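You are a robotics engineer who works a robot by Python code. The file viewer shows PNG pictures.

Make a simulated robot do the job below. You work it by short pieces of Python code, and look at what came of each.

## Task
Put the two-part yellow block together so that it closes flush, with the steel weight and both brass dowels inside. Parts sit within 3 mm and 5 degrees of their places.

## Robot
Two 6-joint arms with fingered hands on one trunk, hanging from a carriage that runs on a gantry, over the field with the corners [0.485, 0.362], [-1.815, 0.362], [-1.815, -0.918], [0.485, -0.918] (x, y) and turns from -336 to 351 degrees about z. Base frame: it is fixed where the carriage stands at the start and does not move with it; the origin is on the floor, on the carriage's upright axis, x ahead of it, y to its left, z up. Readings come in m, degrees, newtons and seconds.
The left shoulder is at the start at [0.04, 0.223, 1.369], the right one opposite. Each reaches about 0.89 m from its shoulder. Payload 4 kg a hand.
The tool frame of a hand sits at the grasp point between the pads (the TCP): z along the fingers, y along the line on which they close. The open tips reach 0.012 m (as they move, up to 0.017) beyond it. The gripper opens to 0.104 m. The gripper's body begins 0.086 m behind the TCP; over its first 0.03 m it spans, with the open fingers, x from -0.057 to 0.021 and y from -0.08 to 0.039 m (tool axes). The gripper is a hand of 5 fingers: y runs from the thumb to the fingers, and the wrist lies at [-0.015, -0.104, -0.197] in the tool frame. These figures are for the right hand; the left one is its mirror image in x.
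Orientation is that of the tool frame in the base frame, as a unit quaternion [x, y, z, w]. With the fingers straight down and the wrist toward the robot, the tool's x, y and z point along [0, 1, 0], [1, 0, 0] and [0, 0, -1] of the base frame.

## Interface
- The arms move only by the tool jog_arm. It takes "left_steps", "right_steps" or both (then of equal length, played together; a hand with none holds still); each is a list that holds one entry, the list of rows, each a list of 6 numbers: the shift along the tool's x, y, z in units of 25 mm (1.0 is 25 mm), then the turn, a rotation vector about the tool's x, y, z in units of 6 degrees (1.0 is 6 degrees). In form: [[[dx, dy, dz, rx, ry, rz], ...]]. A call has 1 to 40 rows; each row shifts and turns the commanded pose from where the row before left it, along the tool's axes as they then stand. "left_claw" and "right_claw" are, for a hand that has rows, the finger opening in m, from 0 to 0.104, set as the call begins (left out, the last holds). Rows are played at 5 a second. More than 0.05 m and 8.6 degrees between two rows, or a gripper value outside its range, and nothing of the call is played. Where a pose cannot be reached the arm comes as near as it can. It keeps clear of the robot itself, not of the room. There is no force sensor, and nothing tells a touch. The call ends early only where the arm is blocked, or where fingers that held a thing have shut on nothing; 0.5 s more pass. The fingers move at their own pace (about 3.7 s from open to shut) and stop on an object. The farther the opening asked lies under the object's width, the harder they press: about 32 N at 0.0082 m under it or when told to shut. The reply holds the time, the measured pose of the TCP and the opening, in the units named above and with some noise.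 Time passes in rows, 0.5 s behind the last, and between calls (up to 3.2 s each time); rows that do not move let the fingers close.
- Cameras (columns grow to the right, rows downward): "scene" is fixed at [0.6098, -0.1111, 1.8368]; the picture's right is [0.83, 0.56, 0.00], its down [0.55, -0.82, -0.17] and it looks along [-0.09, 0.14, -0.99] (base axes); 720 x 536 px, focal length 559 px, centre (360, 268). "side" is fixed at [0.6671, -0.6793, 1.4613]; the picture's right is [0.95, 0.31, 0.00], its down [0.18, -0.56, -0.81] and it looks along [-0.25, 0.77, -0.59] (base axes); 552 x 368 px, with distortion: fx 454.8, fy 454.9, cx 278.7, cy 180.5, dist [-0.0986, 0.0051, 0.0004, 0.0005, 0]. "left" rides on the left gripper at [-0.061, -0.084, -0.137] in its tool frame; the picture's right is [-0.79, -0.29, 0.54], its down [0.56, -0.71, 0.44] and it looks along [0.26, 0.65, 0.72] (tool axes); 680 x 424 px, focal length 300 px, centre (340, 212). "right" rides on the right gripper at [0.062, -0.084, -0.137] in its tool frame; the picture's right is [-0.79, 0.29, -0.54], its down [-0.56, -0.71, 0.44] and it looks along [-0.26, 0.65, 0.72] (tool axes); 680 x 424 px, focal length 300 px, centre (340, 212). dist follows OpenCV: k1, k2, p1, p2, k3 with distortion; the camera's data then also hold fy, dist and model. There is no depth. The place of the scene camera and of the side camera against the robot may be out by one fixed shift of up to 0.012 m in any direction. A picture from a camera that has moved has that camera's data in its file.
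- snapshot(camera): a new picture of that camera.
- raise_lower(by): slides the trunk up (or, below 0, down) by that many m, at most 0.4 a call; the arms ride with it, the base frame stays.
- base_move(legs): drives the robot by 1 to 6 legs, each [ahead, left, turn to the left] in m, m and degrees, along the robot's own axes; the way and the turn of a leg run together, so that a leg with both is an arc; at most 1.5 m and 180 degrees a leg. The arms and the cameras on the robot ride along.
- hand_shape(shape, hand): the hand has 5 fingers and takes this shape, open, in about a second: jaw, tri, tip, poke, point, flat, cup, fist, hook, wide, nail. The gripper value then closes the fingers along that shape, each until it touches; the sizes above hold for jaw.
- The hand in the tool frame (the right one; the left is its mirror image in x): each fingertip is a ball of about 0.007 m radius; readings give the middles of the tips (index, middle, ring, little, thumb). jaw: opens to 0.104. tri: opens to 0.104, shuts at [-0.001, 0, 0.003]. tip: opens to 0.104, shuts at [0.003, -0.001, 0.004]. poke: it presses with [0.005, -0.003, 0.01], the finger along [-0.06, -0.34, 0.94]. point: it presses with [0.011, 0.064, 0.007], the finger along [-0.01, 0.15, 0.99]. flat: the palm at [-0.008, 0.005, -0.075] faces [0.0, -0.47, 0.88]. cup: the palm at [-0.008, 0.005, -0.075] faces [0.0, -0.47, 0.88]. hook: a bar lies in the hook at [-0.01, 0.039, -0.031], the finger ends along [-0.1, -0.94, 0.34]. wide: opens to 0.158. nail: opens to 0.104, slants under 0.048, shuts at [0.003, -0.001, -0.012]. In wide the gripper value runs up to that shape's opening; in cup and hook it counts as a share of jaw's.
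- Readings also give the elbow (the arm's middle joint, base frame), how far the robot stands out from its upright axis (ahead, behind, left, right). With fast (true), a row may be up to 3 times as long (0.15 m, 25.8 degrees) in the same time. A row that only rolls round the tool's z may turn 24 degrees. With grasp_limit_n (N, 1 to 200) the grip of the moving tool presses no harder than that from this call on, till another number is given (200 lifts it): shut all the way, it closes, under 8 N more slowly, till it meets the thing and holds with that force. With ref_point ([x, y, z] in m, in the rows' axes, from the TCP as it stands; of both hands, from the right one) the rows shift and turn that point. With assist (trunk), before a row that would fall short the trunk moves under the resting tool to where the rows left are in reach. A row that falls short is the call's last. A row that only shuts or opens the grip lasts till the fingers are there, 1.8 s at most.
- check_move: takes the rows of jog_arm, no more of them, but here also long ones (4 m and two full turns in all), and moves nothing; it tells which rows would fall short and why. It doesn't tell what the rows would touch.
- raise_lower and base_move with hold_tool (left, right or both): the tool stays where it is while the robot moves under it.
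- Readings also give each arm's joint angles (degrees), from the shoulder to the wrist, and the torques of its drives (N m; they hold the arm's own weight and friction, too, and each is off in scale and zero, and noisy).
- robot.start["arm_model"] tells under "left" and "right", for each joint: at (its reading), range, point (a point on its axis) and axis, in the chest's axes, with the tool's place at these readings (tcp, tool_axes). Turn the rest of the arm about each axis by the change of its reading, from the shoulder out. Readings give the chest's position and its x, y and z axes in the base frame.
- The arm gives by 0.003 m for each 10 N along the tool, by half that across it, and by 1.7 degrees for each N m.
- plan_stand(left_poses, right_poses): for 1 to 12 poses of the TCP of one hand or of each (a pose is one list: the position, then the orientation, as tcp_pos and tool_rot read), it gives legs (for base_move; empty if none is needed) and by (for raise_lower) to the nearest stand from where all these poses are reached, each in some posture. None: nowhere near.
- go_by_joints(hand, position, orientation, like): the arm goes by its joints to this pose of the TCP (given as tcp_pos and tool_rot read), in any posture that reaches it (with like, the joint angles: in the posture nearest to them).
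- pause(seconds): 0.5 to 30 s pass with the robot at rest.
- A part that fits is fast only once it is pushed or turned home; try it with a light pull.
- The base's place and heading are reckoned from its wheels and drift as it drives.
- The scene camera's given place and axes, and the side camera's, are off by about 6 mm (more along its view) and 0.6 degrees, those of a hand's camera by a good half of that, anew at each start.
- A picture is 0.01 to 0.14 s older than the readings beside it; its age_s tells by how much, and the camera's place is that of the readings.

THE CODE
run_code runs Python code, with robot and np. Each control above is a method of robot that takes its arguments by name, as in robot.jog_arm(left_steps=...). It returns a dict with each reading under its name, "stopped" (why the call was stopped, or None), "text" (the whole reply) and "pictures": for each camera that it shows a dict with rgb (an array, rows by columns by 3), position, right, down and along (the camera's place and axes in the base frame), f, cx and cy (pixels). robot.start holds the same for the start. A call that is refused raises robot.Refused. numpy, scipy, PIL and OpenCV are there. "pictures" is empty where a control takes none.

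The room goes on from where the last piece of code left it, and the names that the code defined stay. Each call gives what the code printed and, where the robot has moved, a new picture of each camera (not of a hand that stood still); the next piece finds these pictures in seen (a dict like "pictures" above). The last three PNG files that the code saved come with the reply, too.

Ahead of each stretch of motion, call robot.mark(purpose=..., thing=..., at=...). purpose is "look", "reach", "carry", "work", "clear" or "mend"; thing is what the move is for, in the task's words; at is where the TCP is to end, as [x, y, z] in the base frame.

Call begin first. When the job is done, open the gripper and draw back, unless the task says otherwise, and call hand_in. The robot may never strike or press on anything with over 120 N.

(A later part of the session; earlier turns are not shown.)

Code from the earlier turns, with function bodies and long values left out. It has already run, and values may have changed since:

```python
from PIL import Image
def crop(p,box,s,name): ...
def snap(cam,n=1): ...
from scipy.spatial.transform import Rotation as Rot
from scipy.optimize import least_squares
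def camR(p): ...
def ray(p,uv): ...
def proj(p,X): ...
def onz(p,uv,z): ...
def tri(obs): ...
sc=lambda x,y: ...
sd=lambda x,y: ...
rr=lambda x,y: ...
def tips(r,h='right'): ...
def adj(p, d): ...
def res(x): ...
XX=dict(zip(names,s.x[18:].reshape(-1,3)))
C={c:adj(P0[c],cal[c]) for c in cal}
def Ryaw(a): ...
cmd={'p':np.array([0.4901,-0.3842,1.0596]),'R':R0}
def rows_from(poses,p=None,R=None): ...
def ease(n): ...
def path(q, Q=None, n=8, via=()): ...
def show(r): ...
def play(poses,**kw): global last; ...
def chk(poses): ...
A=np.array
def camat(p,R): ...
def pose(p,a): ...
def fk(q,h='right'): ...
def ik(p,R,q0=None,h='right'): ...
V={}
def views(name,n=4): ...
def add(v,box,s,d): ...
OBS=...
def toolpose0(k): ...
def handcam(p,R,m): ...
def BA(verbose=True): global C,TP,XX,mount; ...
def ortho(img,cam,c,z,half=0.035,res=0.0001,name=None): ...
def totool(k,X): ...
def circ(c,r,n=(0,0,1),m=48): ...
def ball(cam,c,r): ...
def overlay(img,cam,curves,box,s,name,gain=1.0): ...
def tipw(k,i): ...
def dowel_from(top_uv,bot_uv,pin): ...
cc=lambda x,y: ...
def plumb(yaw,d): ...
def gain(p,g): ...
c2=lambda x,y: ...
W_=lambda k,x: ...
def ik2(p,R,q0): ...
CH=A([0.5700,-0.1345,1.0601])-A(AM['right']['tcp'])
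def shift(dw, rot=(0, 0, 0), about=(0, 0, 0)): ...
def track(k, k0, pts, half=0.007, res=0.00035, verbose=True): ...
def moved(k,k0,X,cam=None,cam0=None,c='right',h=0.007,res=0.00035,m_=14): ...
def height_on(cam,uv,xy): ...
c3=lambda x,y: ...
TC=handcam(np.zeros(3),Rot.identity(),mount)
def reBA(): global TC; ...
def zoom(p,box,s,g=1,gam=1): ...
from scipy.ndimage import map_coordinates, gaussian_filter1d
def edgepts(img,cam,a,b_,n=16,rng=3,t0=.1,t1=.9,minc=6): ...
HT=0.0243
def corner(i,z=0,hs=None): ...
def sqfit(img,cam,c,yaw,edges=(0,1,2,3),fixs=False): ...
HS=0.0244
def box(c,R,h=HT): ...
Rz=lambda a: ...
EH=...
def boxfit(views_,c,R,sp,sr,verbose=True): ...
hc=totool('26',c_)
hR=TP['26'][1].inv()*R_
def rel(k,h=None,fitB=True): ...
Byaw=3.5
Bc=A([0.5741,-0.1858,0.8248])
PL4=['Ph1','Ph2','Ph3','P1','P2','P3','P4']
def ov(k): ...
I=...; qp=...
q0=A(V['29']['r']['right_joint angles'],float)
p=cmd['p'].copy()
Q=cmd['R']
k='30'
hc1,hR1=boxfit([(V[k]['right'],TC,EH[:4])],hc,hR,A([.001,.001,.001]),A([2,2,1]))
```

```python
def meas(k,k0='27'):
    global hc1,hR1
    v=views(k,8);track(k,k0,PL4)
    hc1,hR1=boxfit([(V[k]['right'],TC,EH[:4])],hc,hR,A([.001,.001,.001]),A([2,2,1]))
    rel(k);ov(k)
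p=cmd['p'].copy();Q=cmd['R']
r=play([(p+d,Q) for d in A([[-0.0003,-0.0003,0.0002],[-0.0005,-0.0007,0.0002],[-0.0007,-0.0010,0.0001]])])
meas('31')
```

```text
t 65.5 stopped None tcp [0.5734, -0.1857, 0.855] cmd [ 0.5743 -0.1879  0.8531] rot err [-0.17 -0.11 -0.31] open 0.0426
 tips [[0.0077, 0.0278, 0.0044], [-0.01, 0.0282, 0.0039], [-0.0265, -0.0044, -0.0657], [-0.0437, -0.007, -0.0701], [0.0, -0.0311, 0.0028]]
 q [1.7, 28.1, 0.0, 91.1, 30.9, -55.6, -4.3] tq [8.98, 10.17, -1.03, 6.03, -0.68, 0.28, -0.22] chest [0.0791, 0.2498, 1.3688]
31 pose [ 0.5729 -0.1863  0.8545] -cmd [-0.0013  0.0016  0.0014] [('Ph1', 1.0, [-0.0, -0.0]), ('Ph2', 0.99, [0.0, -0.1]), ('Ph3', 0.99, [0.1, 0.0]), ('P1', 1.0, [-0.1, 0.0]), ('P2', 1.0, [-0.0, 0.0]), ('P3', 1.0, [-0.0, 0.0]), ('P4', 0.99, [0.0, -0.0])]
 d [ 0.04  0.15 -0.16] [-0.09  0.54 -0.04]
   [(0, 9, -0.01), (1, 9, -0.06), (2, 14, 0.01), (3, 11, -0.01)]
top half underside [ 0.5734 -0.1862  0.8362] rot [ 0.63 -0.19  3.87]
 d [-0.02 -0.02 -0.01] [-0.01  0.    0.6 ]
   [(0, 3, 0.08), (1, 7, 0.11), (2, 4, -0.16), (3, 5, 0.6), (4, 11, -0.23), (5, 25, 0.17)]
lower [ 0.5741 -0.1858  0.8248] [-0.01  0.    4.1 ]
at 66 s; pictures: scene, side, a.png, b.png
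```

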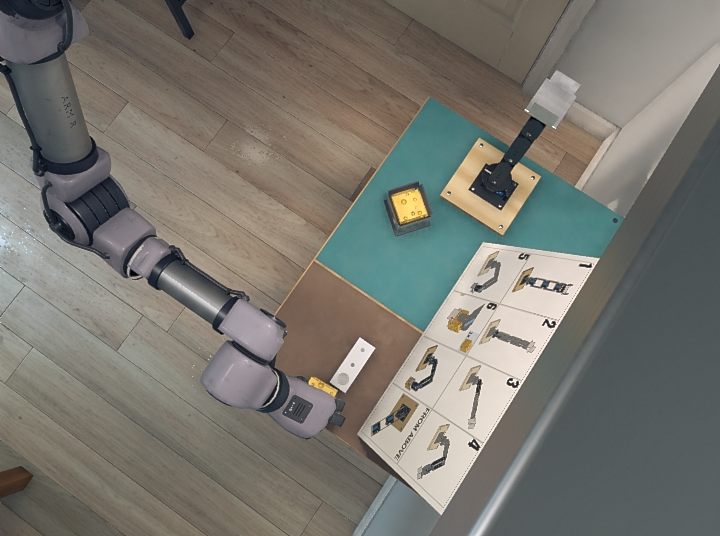

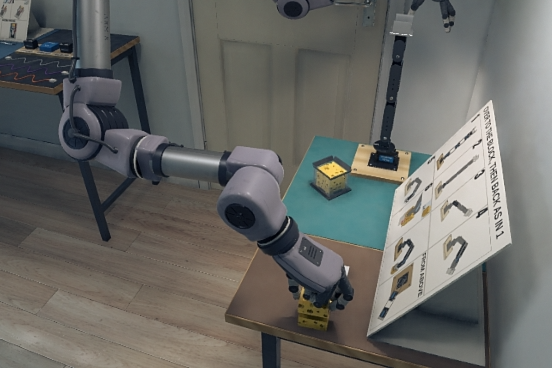

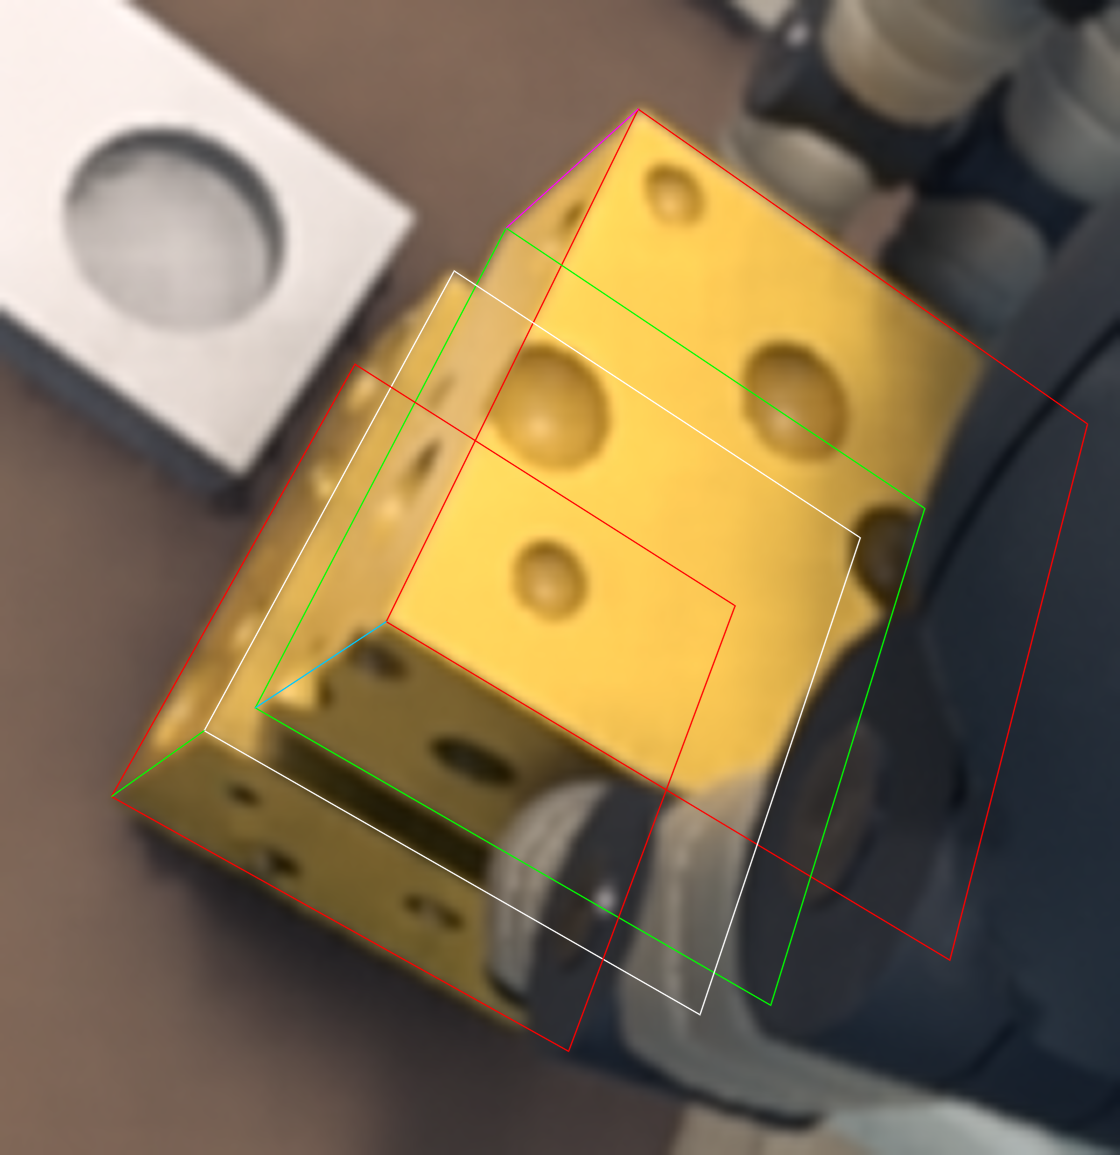

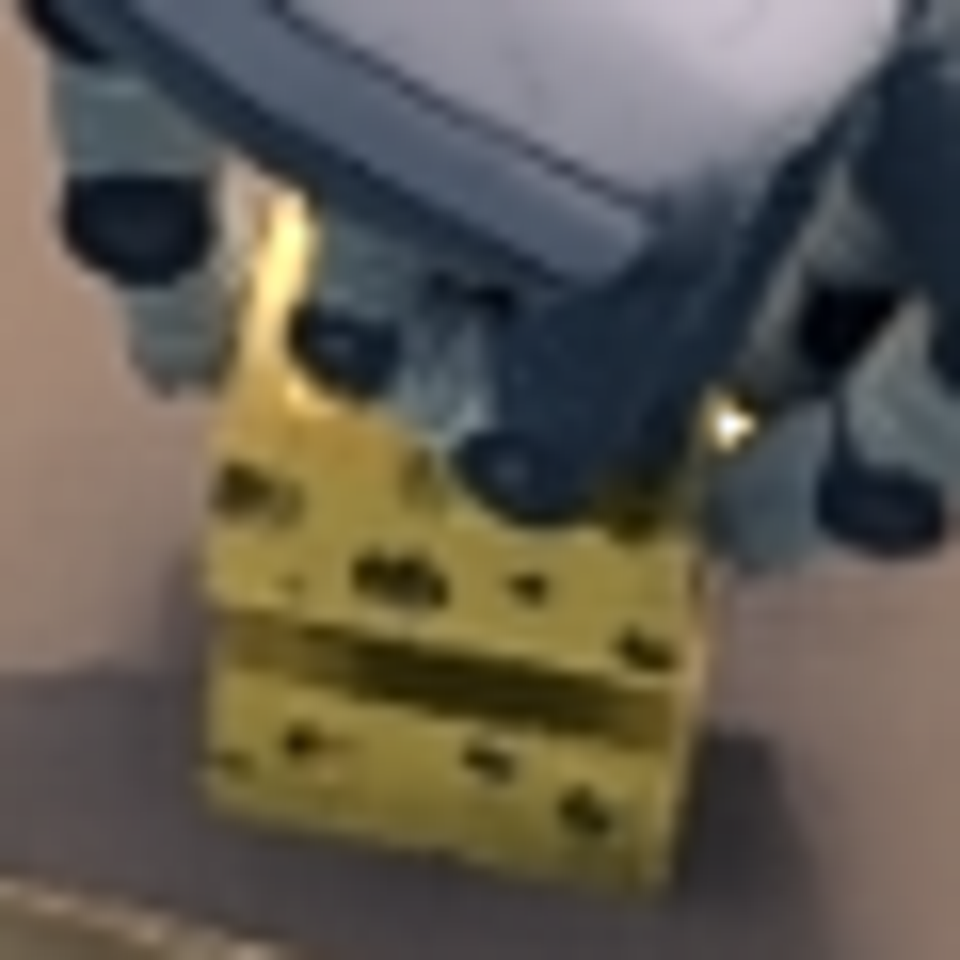

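```python
def samp(img,cam,Pw):
    uv=proj(cam,Pw)-.5;return map_coordinates(np.log(img['avg'][...,:2].mean(2)+10),[uv[:,1],uv[:,0]],order=3)
def ncc(a,b): a=a-a.mean();b=b-b.mean();return (a@b)/np.sqrt((a@a)*(b@b))
from scipy.optimize import minimize
poses={}
for j in ['27','28','29','30','31']:
    a,b_=boxfit([(V[j]['right'],TC,EH[:4])],hc,hR,A([.001,.001,.001]),A([2,2,1]),verbose=False);poses[j]=(W_(j,a),TP[j][1]*b_)
gx,gy=np.meshgrid(np.arange(-0.012,0.0216,0.0006),np.arange(0.0145,0.0222,0.0006));Pl=np.stack([gx.ravel(),gy.ravel(),0*gx.ravel()],1)
T0=(A([0.4856,-0.1233,0.8247]),Rz(-8.25))
ref=samp(V['19']['scene'],C['scene'],T0[0]+T0[1].apply(Pl))
gx,gz=np.meshgrid(np.arange(-0.022,0.0221,0.0008),np.arange(-0.021,-0.003,0.0008));Pf=np.stack([gx.ravel(),0*gx.ravel()-HS,gz.ravel()],1)
ref2=samp(V['19']['side'],C['side'],A([0.4852,-0.1231,0.8247])+T0[1].apply(Pf))
for j,(c,R) in poses.items():
    s=minimize(lambda d:-ncc(ref,samp(V[j]['scene'],C['scene'],c+R.apply(Pl)+[d[0]/1e3,d[1]/1e3,0])),[0.1,0.1],method='Powell')
    s2=minimize(lambda d:-ncc(ref2,samp(V[j]['side'],C['side'],c+R.apply(Pf)+[d[0]/1e3,d[1]/1e3,0])),[0.1,0.1],method='Powell')
    u=c+R.apply([0,0,-HT])
    print(j,'hand',((u-Bc)*1e3).round(1),'scene',((u[:2]-[0.5740,-0.1856])*1e3+s.x).round(1),round(-s.fun,2),'side',((u[:2]-[0.5742,-0.1861])*1e3+s2.x).round(1),round(-s2.fun,2))
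# where the holes are in the lower half, from the early close views
for j in ['2','1']:
    x=sqfit(V[j]['right'],C[j],A([*XX['B_c'][:2],0.8247]),4.2)[0]
    print(j,[(n,(Rz(-x[2]).apply(onz(C[j],uv,0.8247)-[x[0],x[1],0.8247])*1e3).round(1)[:2]) for v_,n,uv in OBS if v_==j and n in('B_c','B_h1','B_h2')])
```

```text
27 hand [-1.4 -0.5 16.8] scene [-1.1  1.1] 0.68 side [-0.6 -0.5] 0.75
28 hand [-0.7 -0.5 12.2] scene [-0.3  1.2] 0.61 side [ 0.2 -0.5] 0.69
29 hand [ 1.6  0.7 11.3] scene [1.2 3.7] 0.55 side [1.8 0.9] 0.71
30 hand [ 0.8  0.7 11.4] scene [0.9 2.7] 0.61 side [1.6 1.1] 0.73
31 hand [-0.7 -0.4 11.4] scene [-0.5  1.6] 0.63 side [ 0.3 -0.3] 0.69
2 [('B_c', array([-0.4,  0.1])), ('B_h2', array([14.1, 14.2])), ('B_h1', array([-13.9, -13.9]))]
1 [('B_c', array([-0.2,  0.2])), ('B_h2', array([14.1, 14.2])), ('B_h1', array([-13.9, -13.9]))]
at 66 s; pictures: none, as the robot has not moved
```

```python
x24=sqfit(V['24']['right'],C['24'],A([0.4855,-0.1233,0.8247]),-8.3)[0]
DM=[(Rz(-x24[2]).apply(onz(C['24'],(200+u/5,190+w/5),0.8247)-[x24[0],x24[1],0.8247]),rad) for u,w,rad in [(456,296,.0028),(372,432,.0049),(369,539,.0028),(529,419,.0046)]];print(DM)
def tcurves(c,R): return [A([c+R.apply(corner(i)) for i in range(5)])]+[circ(c+R.apply(d),rad) for d,rad in DM[:3]]
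v=views('31',16)
overlay(V['31']['scene'],C['scene'],tcurves(*poses['31'])+box(Bc,Rz(Byaw))[1:2],(303,370,343,402),26,'a.png',1.0)
u=proj(C['scene'],T0[0]+T0[1].apply([0,.018,0]))[0].astype(int)
overlay(V['19']['scene'],C['scene'],tcurves(*T0),(u[0]-20,u[1]-16,u[0]+20,u[1]+16),26,'b.png',1.0)
def fcurves(c,R): return [A([c+R.apply(q) for q in (corner(3),corner(3,-HT),corner(2,-HT),corner(2),corner(3))])]
ims=[]
for j in ('30','31'):
    overlay(V[j]['side'],C['side'],fcurves(*poses[j])+fcurves(Bc,Rz(Byaw)),(292,296,336,335),18,'c.png',1.6);ims.append(np.array(Image.open('c.png')))
Image.fromarray(np.hstack(ims)).save('c.png')
```

```text
[(array([0.0192, 0.0189, 0.    ]), 0.0028), (array([-0.0036,  0.0208,  0.    ]), 0.0049), (array([-0.0156,  0.0153,  0.    ]), 0.0028), (array([0.0092, 0.0026, 0.    ]), 0.0046)]
at 66 s; pictures: a.png, b.png, c.png
```

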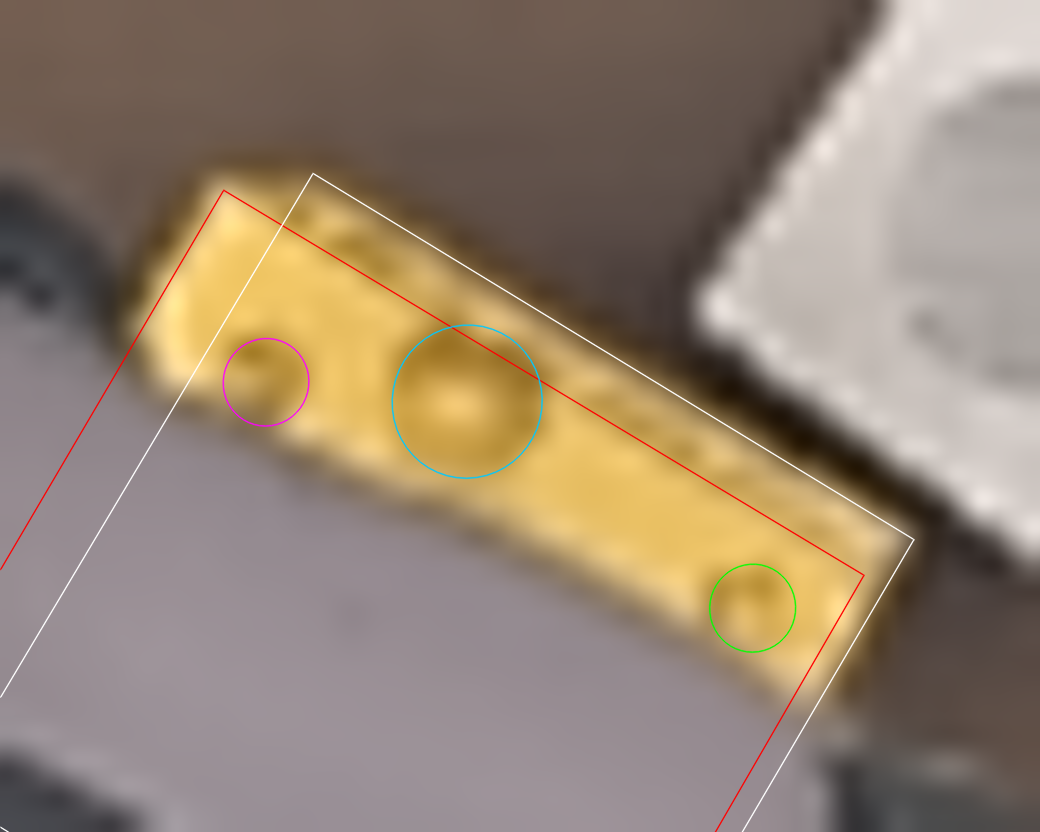

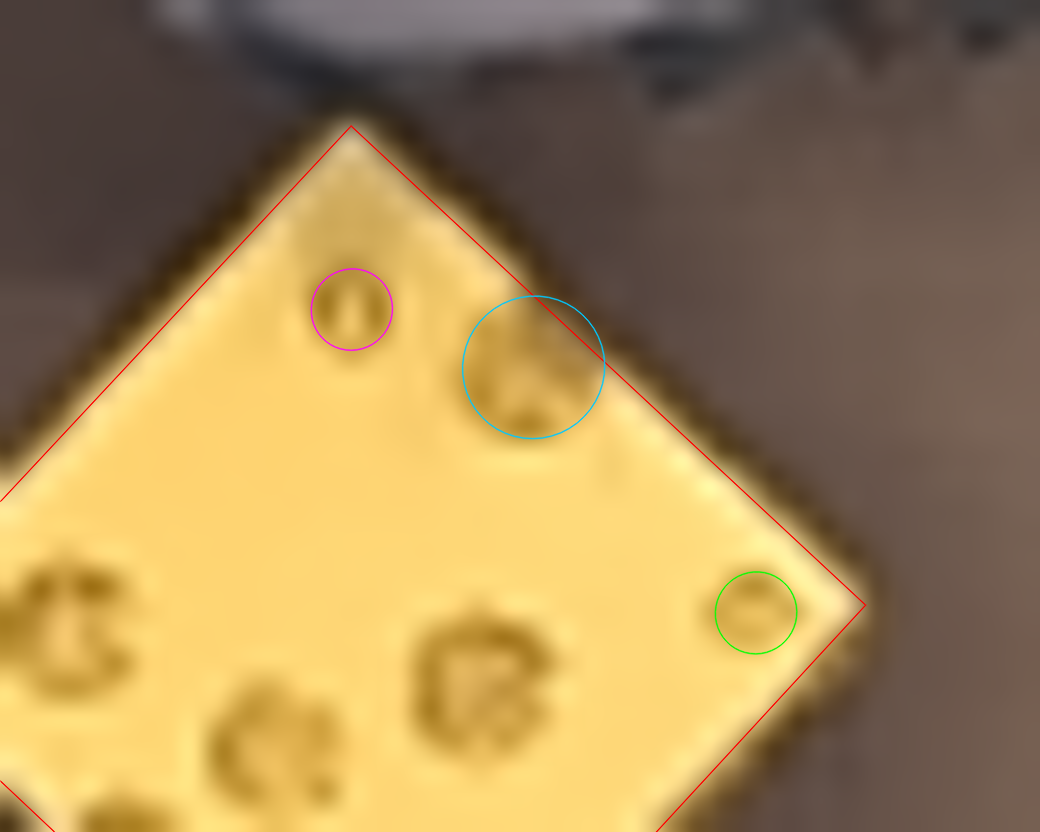

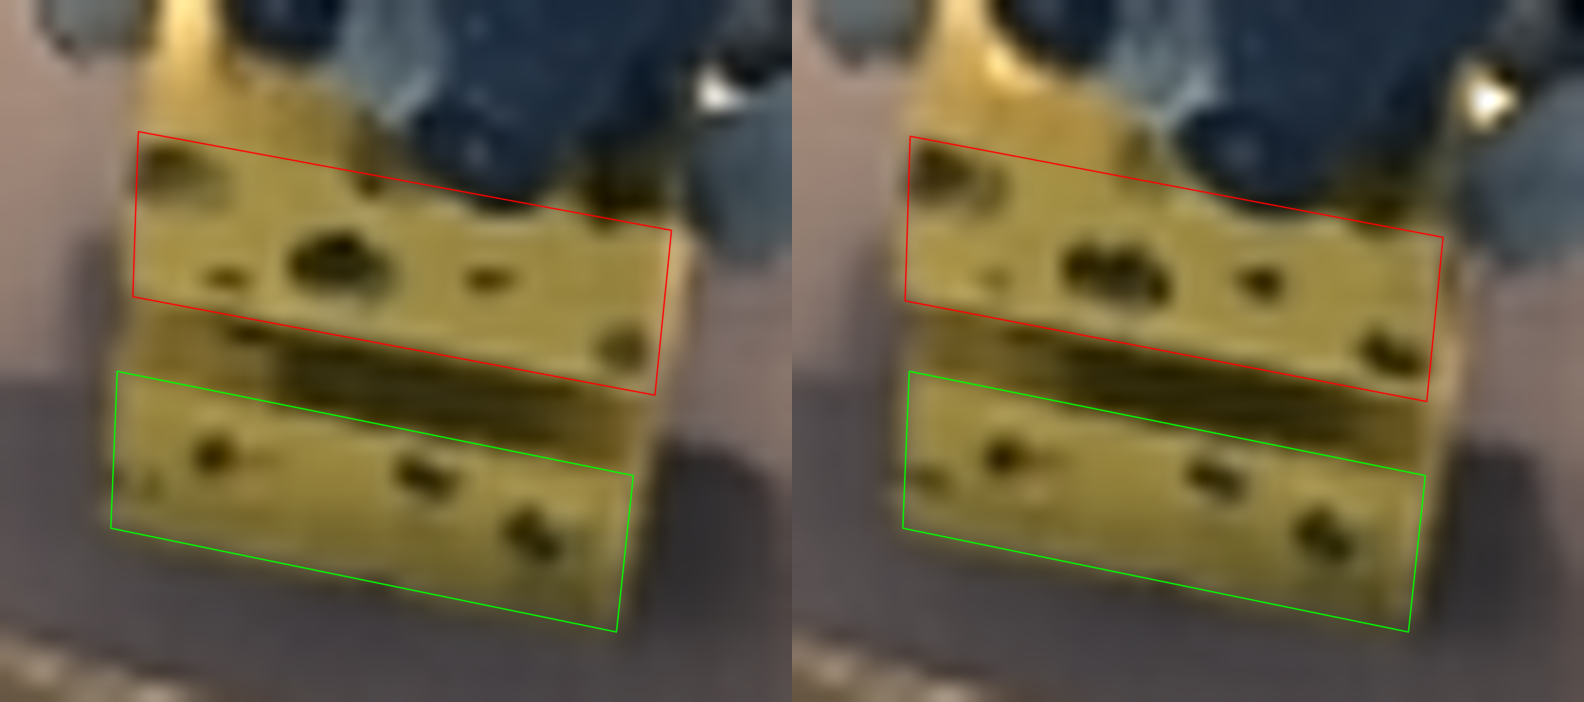

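```python
Rp=Rz(3.5-90)*hR.inv()
g=Bc+[0,0,HT+0.0150]-Rp.apply(hc)+[0.0006,-0.0015,0]
p=cmd['p'].copy();Q=cmd['R'];rv=(Q.inv()*Rp).as_rotvec()
ps=[(p+[0,0,0.004],Q)]
for s in ease(15): ps.append((p+(g-p)*s+[0,0,(1-s)*0.007+0.004*np.sin(np.pi*s)+0.002*s],Q*Rot.from_rotvec(rv*s)))
ps+=[(g+[0,0,0.0008],Rp),(g,Rp)]
chk(ps);print(np.abs(A(rows_from(ps))).max(0))
robot.mark(purpose='mend',thing='upper half of the yellow block',at=g.tolist())
r=play(ps)
k='32';v=views(k,10)
TP[k]=toolpose0(k);C[k]=handcam(*TP[k],mount)
hc1,hR1=boxfit([(V[k]['right'],TC,EH[:4])],hc,hR,A([.001,.001,.001]),A([2,2,1]))
Byaw=3.5-90
rel(k);ov(k)
```

```text
every row is in reach
right fingertips at the last pose, as now bent (base frame): [[0.583, -0.214, 0.855], [0.565, -0.215, 0.855], [0.546, -0.184, 0.925], [0.53, -0.183, 0.929], [0.571, -0.156, 0.856]]
[0.0038 0.0017 0.16   0.0049 0.0046 1.3235]
t 69.6 stopped None tcp [0.5734, -0.1872, 0.859] cmd [ 0.5748 -0.1871  0.8583] rot err [-0.17  0.12  0.16] open 0.0425
 tips [[0.0077, 0.0278, 0.0044], [-0.01, 0.0282, 0.0039], [-0.0265, -0.0044, -0.0657], [-0.0437, -0.007, -0.0701], [0.0, -0.0311, 0.0028]]
 q [16.3, 7.4, 0.0, 73.1, -30.0, -85.9, 85.7] tq [14.64, 4.44, -1.01, 6.94, -1.49, 0.02, -0.19] chest [0.0789, 0.2498, 1.3688]
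 d [0.14 0.09 0.13] [ 0.36 -0.51 -0.01]
   [(0, 9, -0.02), (1, 9, -0.0), (2, 14, -0.03), (3, 11, -0.02)]
top half underside [ 0.5738 -0.187   0.8403] rot [ -0.4    0.2  -86.59]
 d [-0.53 -0.44  0.01] [-0.    0.01  0.94]
   [(0, 4, -0.37), (1, 2, 0.35), (2, 4, 1.12), (3, 5, 0.25), (4, 11, -0.17), (5, 15, 0.52)]
lower [ 0.5736 -0.1862  0.8248] [ -0.01  -0.   -85.56]
at 70 s; pictures: scene, right, side, a.png, b.png
```

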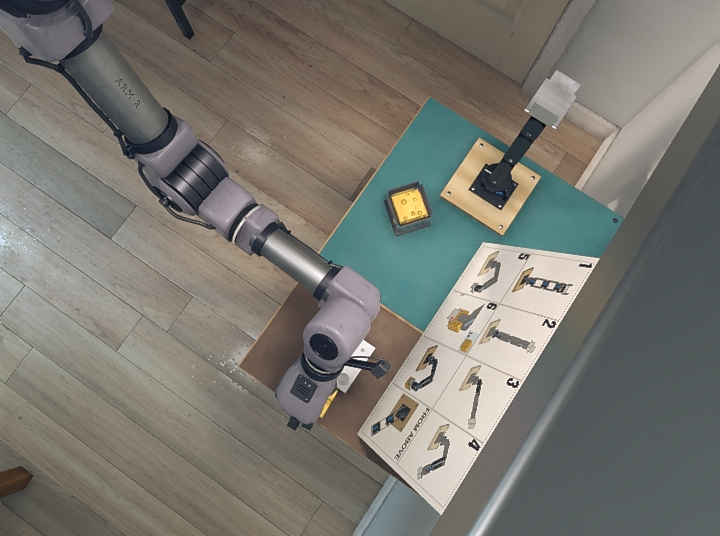

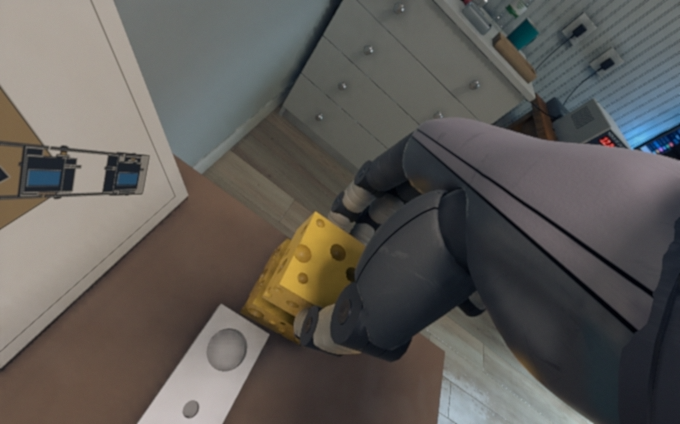

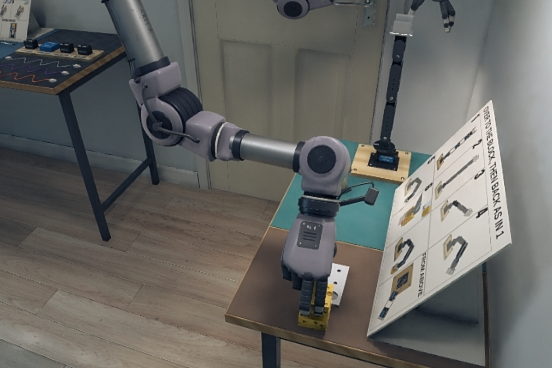

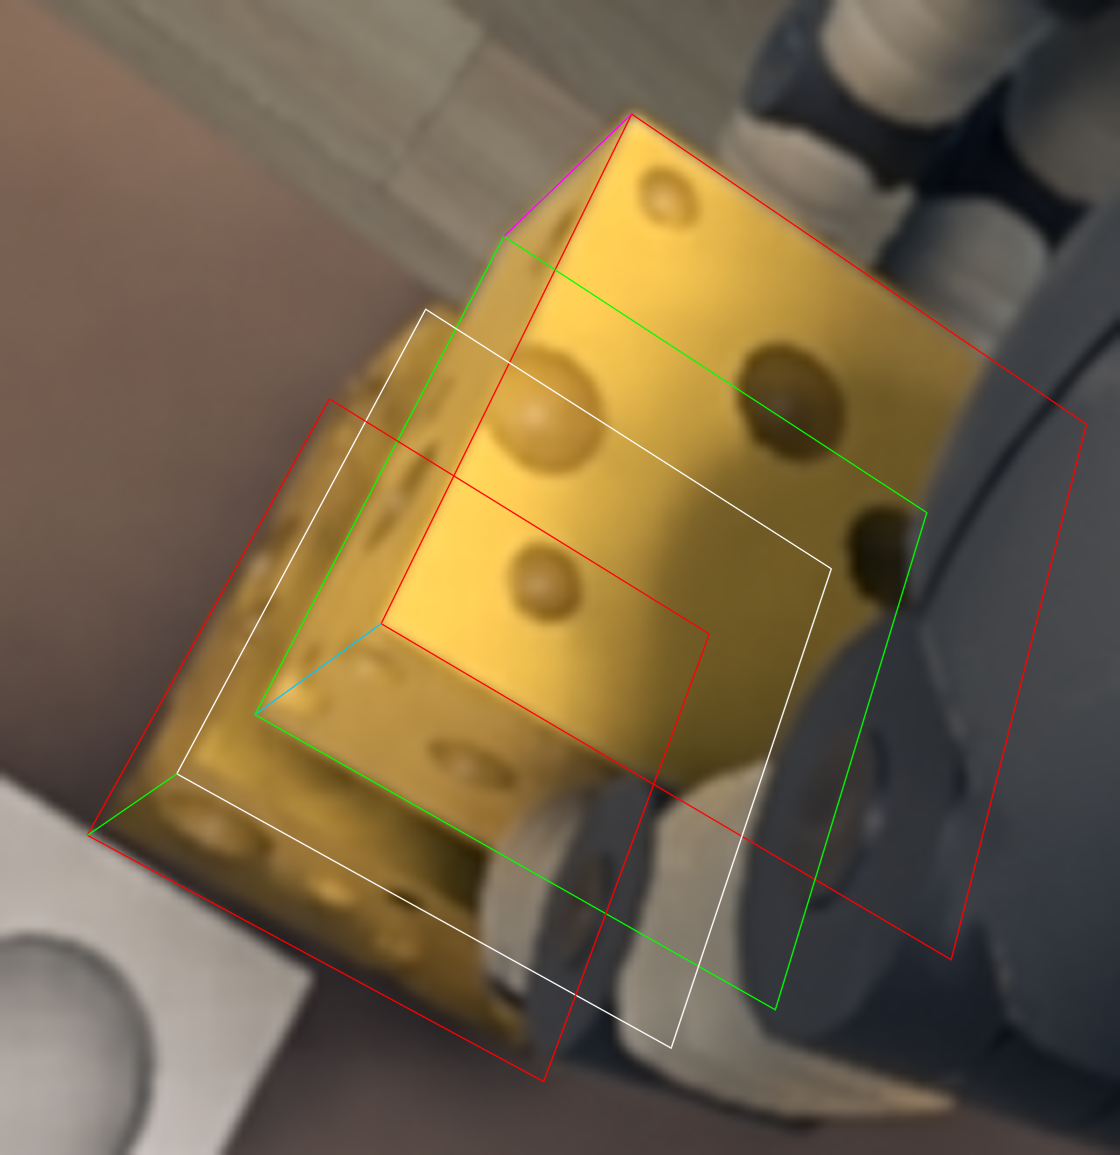

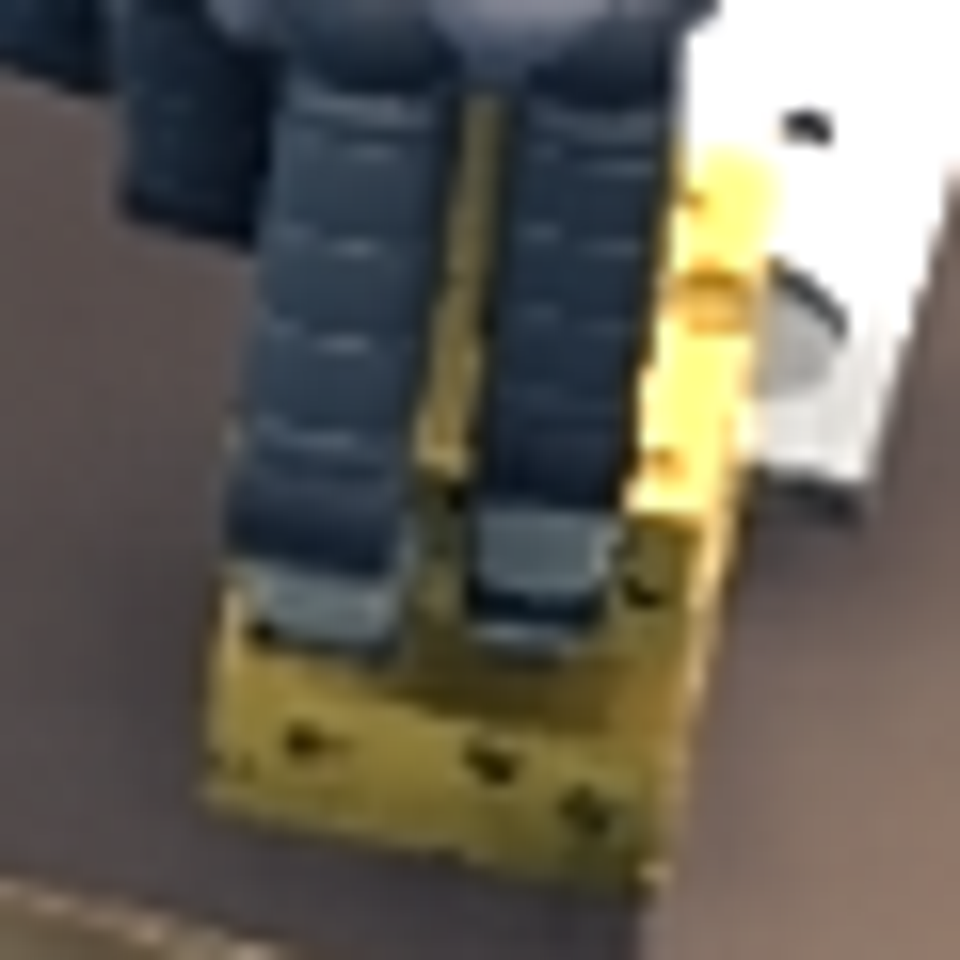

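```python
overlay(V[k]['right'],C[k],[],(130,290,290,424),7,'a.png',1.2)
for k0 in ('21','27','2'):
    track(k,k0,['Ph2','Ph3','P3','P4','Bd']);rel(k)
```

```text
skip Ph2 0.3179935812950134
skip Ph3 0.6808843016624451
32 pose [ 0.5744 -0.1862  0.8566] -cmd [-0.0004  0.0008 -0.0017] [('P3', 0.99, [0.1, -0.2]), ('P4', 0.96, [0.0, 0.0]), ('Bd', 0.94, [-1.1, 0.4])]
top half underside [ 0.5742 -0.1864  0.838 ] rot [ -0.44   0.24 -85.83]
 d [-0.09 -0.27 -0.  ] [0.   0.   0.73]
   [(0, 3, -0.21), (1, 4, 0.33), (3, 5, 0.23), (4, 12, -0.1), (5, 18, 0.33)]
lower [ 0.574  -0.1861  0.8248] [ -0.     0.   -85.77]
skip Ph2 0.3378485441207886
skip Ph3 0.602274477481842
skip Bd 0.2870739698410034
32 pose [ 0.5741 -0.1857  0.8576] -cmd [-0.0008  0.0014 -0.0007] [('P3', 0.97, [0.1, 0.1]), ('P4', 0.97, [-0.2, -0.1])]
top half underside [ 0.5739 -0.1859  0.8389] rot [ -0.4    0.2  -86.58]
 d [-0.29 -0.1  -0.02] [0.   0.01 0.57]
   [(0, 3, 0.16), (1, 4, 0.36), (2, 4, -1.15), (3, 5, 0.65), (4, 12, -0.17), (5, 15, 0.58)]
lower [ 0.5738 -0.1859  0.8248] [ -0.01   0.   -85.93]
skip Ph2 0.3305893540382385
skip Ph3 0.7130107283592224
skip Bd 0.22822298109531403
32 pose [ 0.5744 -0.1854  0.8586] -cmd [-0.0004  0.0017  0.0003] [('P3', 0.97, [0.1, -0.2]), ('P4', 0.97, [-0.3, 0.4])]
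top half underside [ 0.5742 -0.1856  0.84  ] rot [ -0.38   0.21 -86.63]
 d [-0.21 -0.08 -0.02] [0.   0.01 0.31]
   [(0, 3, 0.17), (1, 3, 0.38), (2, 4, -0.77), (3, 5, 0.34), (4, 12, -0.01), (5, 17, 0.35)]
lower [ 0.5739 -0.1859  0.8248] [ -0.01   0.   -86.19]
at 70 s; pictures: a.png
```

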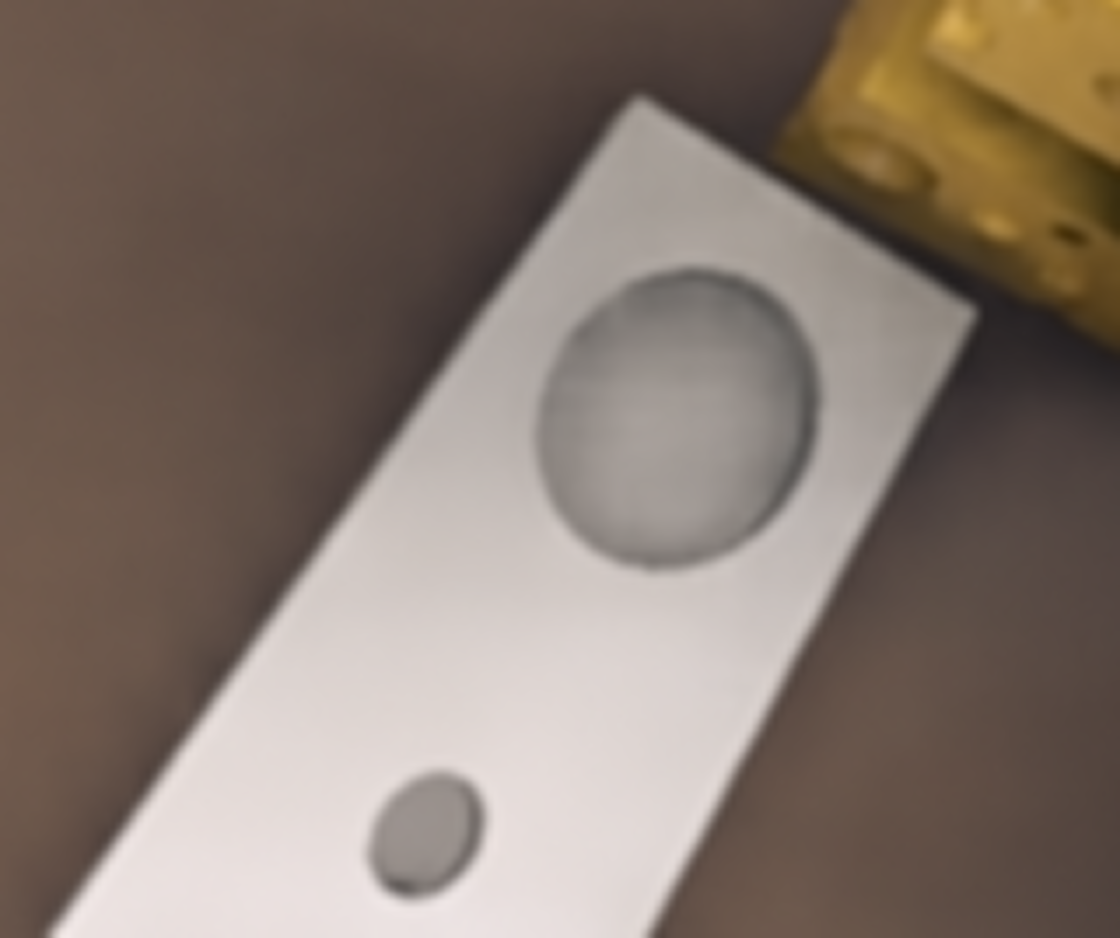

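```python
def pnp(k,obs):
    p0,Rk=toolpose0(k)
    def f(x):
        c=handcam(p0+x[:3],Rot.from_rotvec(x[3:])*Rk,mount)
        return np.r_[np.concatenate([(proj(c,XX[n])[0]-uv)/.35 for n,uv in obs.items()]),x[:3]/A([.001,.001,.0005]),x[3:]/.002]
    s=least_squares(f,np.zeros(6),x_scale=.001,loss='soft_l1');TP[k]=(p0+s.x[:3],Rot.from_rotvec(s.x[3:])*Rk);C[k]=handcam(*TP[k],mount);print(TP[k][0],s.fun.round(1))
c4=lambda x,y:A([130+x/7,290+y/7])
pnp(k,dict(P3=c4(638,91),P4=c4(982,312),Ph3=c4(679,414),Ph2=c4(427,834)));rel(k)
pz=(W_(k,hc1),TP[k][1]*hR1)
overlay(V[k]['scene'],C['scene'],tcurves(*pz)+box(Bc,Rz(Byaw))[1:2],(308,383,348,423),24,'a.png',1.0)
overlay(V[k]['side'],C['side'],box(*pz)[:2]+box(Bc,Rz(Byaw))[:2],(288,278,343,335),18,'b.png',1.3)
```

```text
[ 0.5742 -0.1852  0.8588] [-0.4  0.1 -2.7 -1.   0.9  0.4  0.4  0.3  0.2  1.6 -0.3  0.1 -0.   0.6]
top half underside [ 0.5741 -0.1854  0.8402] rot [ -0.4    0.21 -86.52]
 d [-0.37 -0.03 -0.02] [0.   0.01 0.52]
   [(0, 3, 0.16), (1, 5, 0.39), (2, 4, -0.74), (3, 5, 0.4), (4, 12, -0.15), (5, 15, 0.43)]
lower [ 0.5737 -0.1858  0.8248] [ -0.01   0.   -85.98]
at 70 s; pictures: a.png, b.png
```

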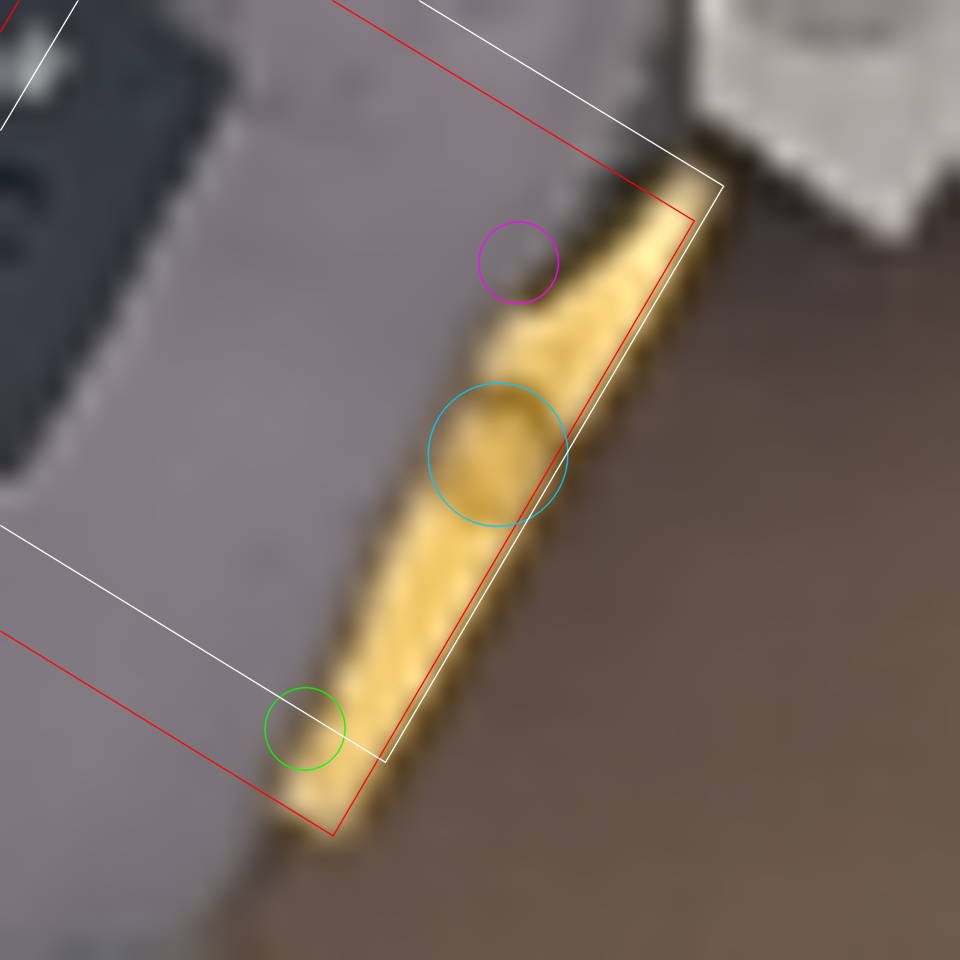

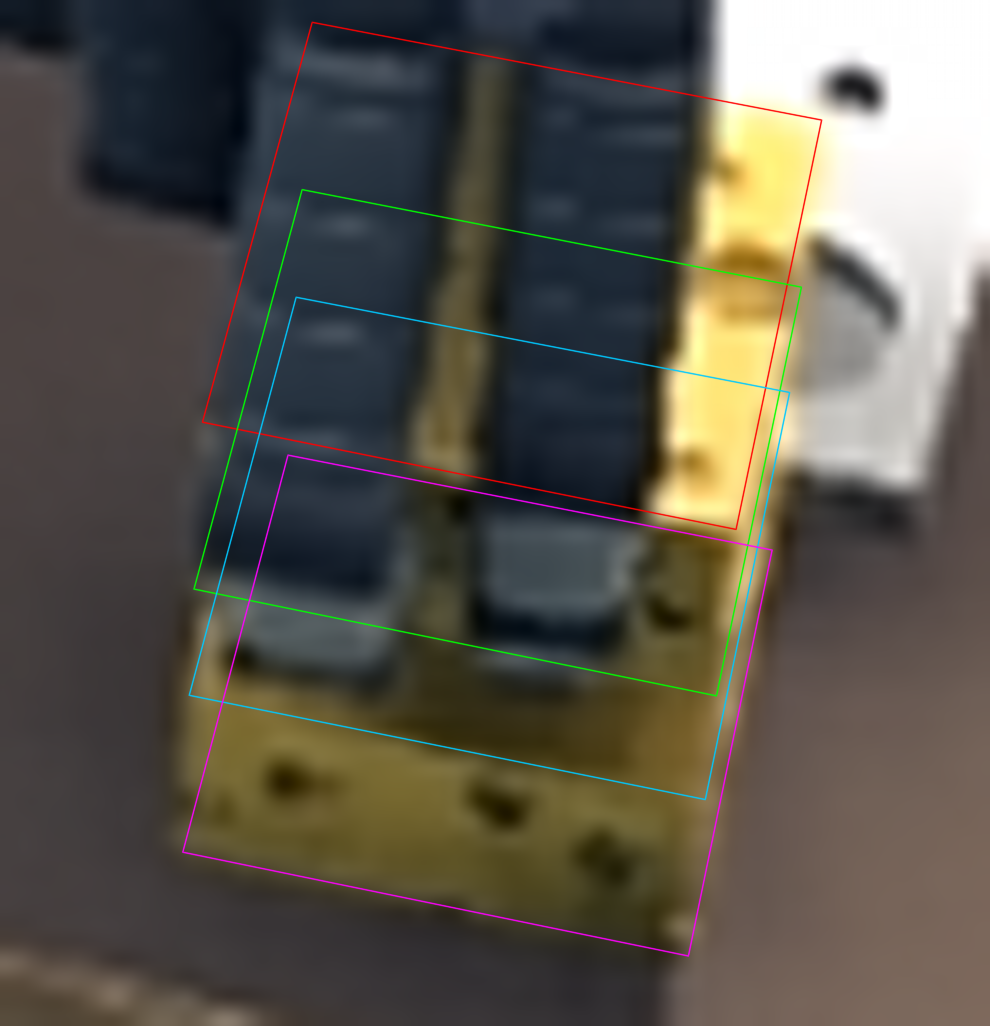

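```python
robot.mark(purpose='work',thing='upper half of the yellow block',at=(cmd['p']+[0,0,-0.0152]).tolist())
g,Q=shift([-0.0002,-0.0001,-0.0058])
r=play(path(g,Q,n=5))
PL4=['Ph2','Ph3','P3','P4','Bd']
meas('33','32')
```

```text
t 70.8 stopped None tcp [0.5722, -0.1858, 0.8531] cmd [ 0.5746 -0.1872  0.8525] rot err [-0.17  0.12  0.16] open 0.0417
 tips [[0.0077, 0.0278, 0.0044], [-0.0096, 0.0284, 0.0049], [-0.0265, -0.0044, -0.0657], [-0.0437, -0.007, -0.0701], [0.0, -0.0311, 0.0028]]
 q [16.2, 7.2, 0.0, 72.1, -30.2, -85.0, 86.4] tq [13.7, 5.37, -1.22, 7.39, -1.34, 0.12, -0.17] chest [0.0789, 0.2499, 1.3688]
33 pose [ 0.5732 -0.1846  0.852 ] -cmd [-0.0014  0.0025 -0.0005] [('Ph2', 0.99, [0.2, -1.3]), ('Ph3', 0.98, [-0.4, 0.2]), ('P3', 0.99, [-0.2, 0.1]), ('P4', 0.97, [0.2, 0.2]), ('Bd', 0.99, [-0.0, -0.1])]
 d [-0.34  0.04  0.05] [1.05 2.14 0.01]
   [(0, 9, 0.02), (1, 9, -0.12), (2, 14, -0.04), (3, 11, -0.01)]
top half underside [ 0.5737 -0.1845  0.8335] rot [  2.23   0.92 -86.55]
 d [-0.45  0.35 -0.01] [0.   0.   0.29]
   [(0, 2, 0.45), (1, 7, 0.08), (2, 3, -0.81), (3, 5, 0.08), (4, 12, -0.05), (5, 14, 0.03)]
lower [ 0.5736 -0.1854  0.8248] [ -0.     0.   -86.21]
at 71 s; pictures: scene, right, side, a.png, b.png
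```

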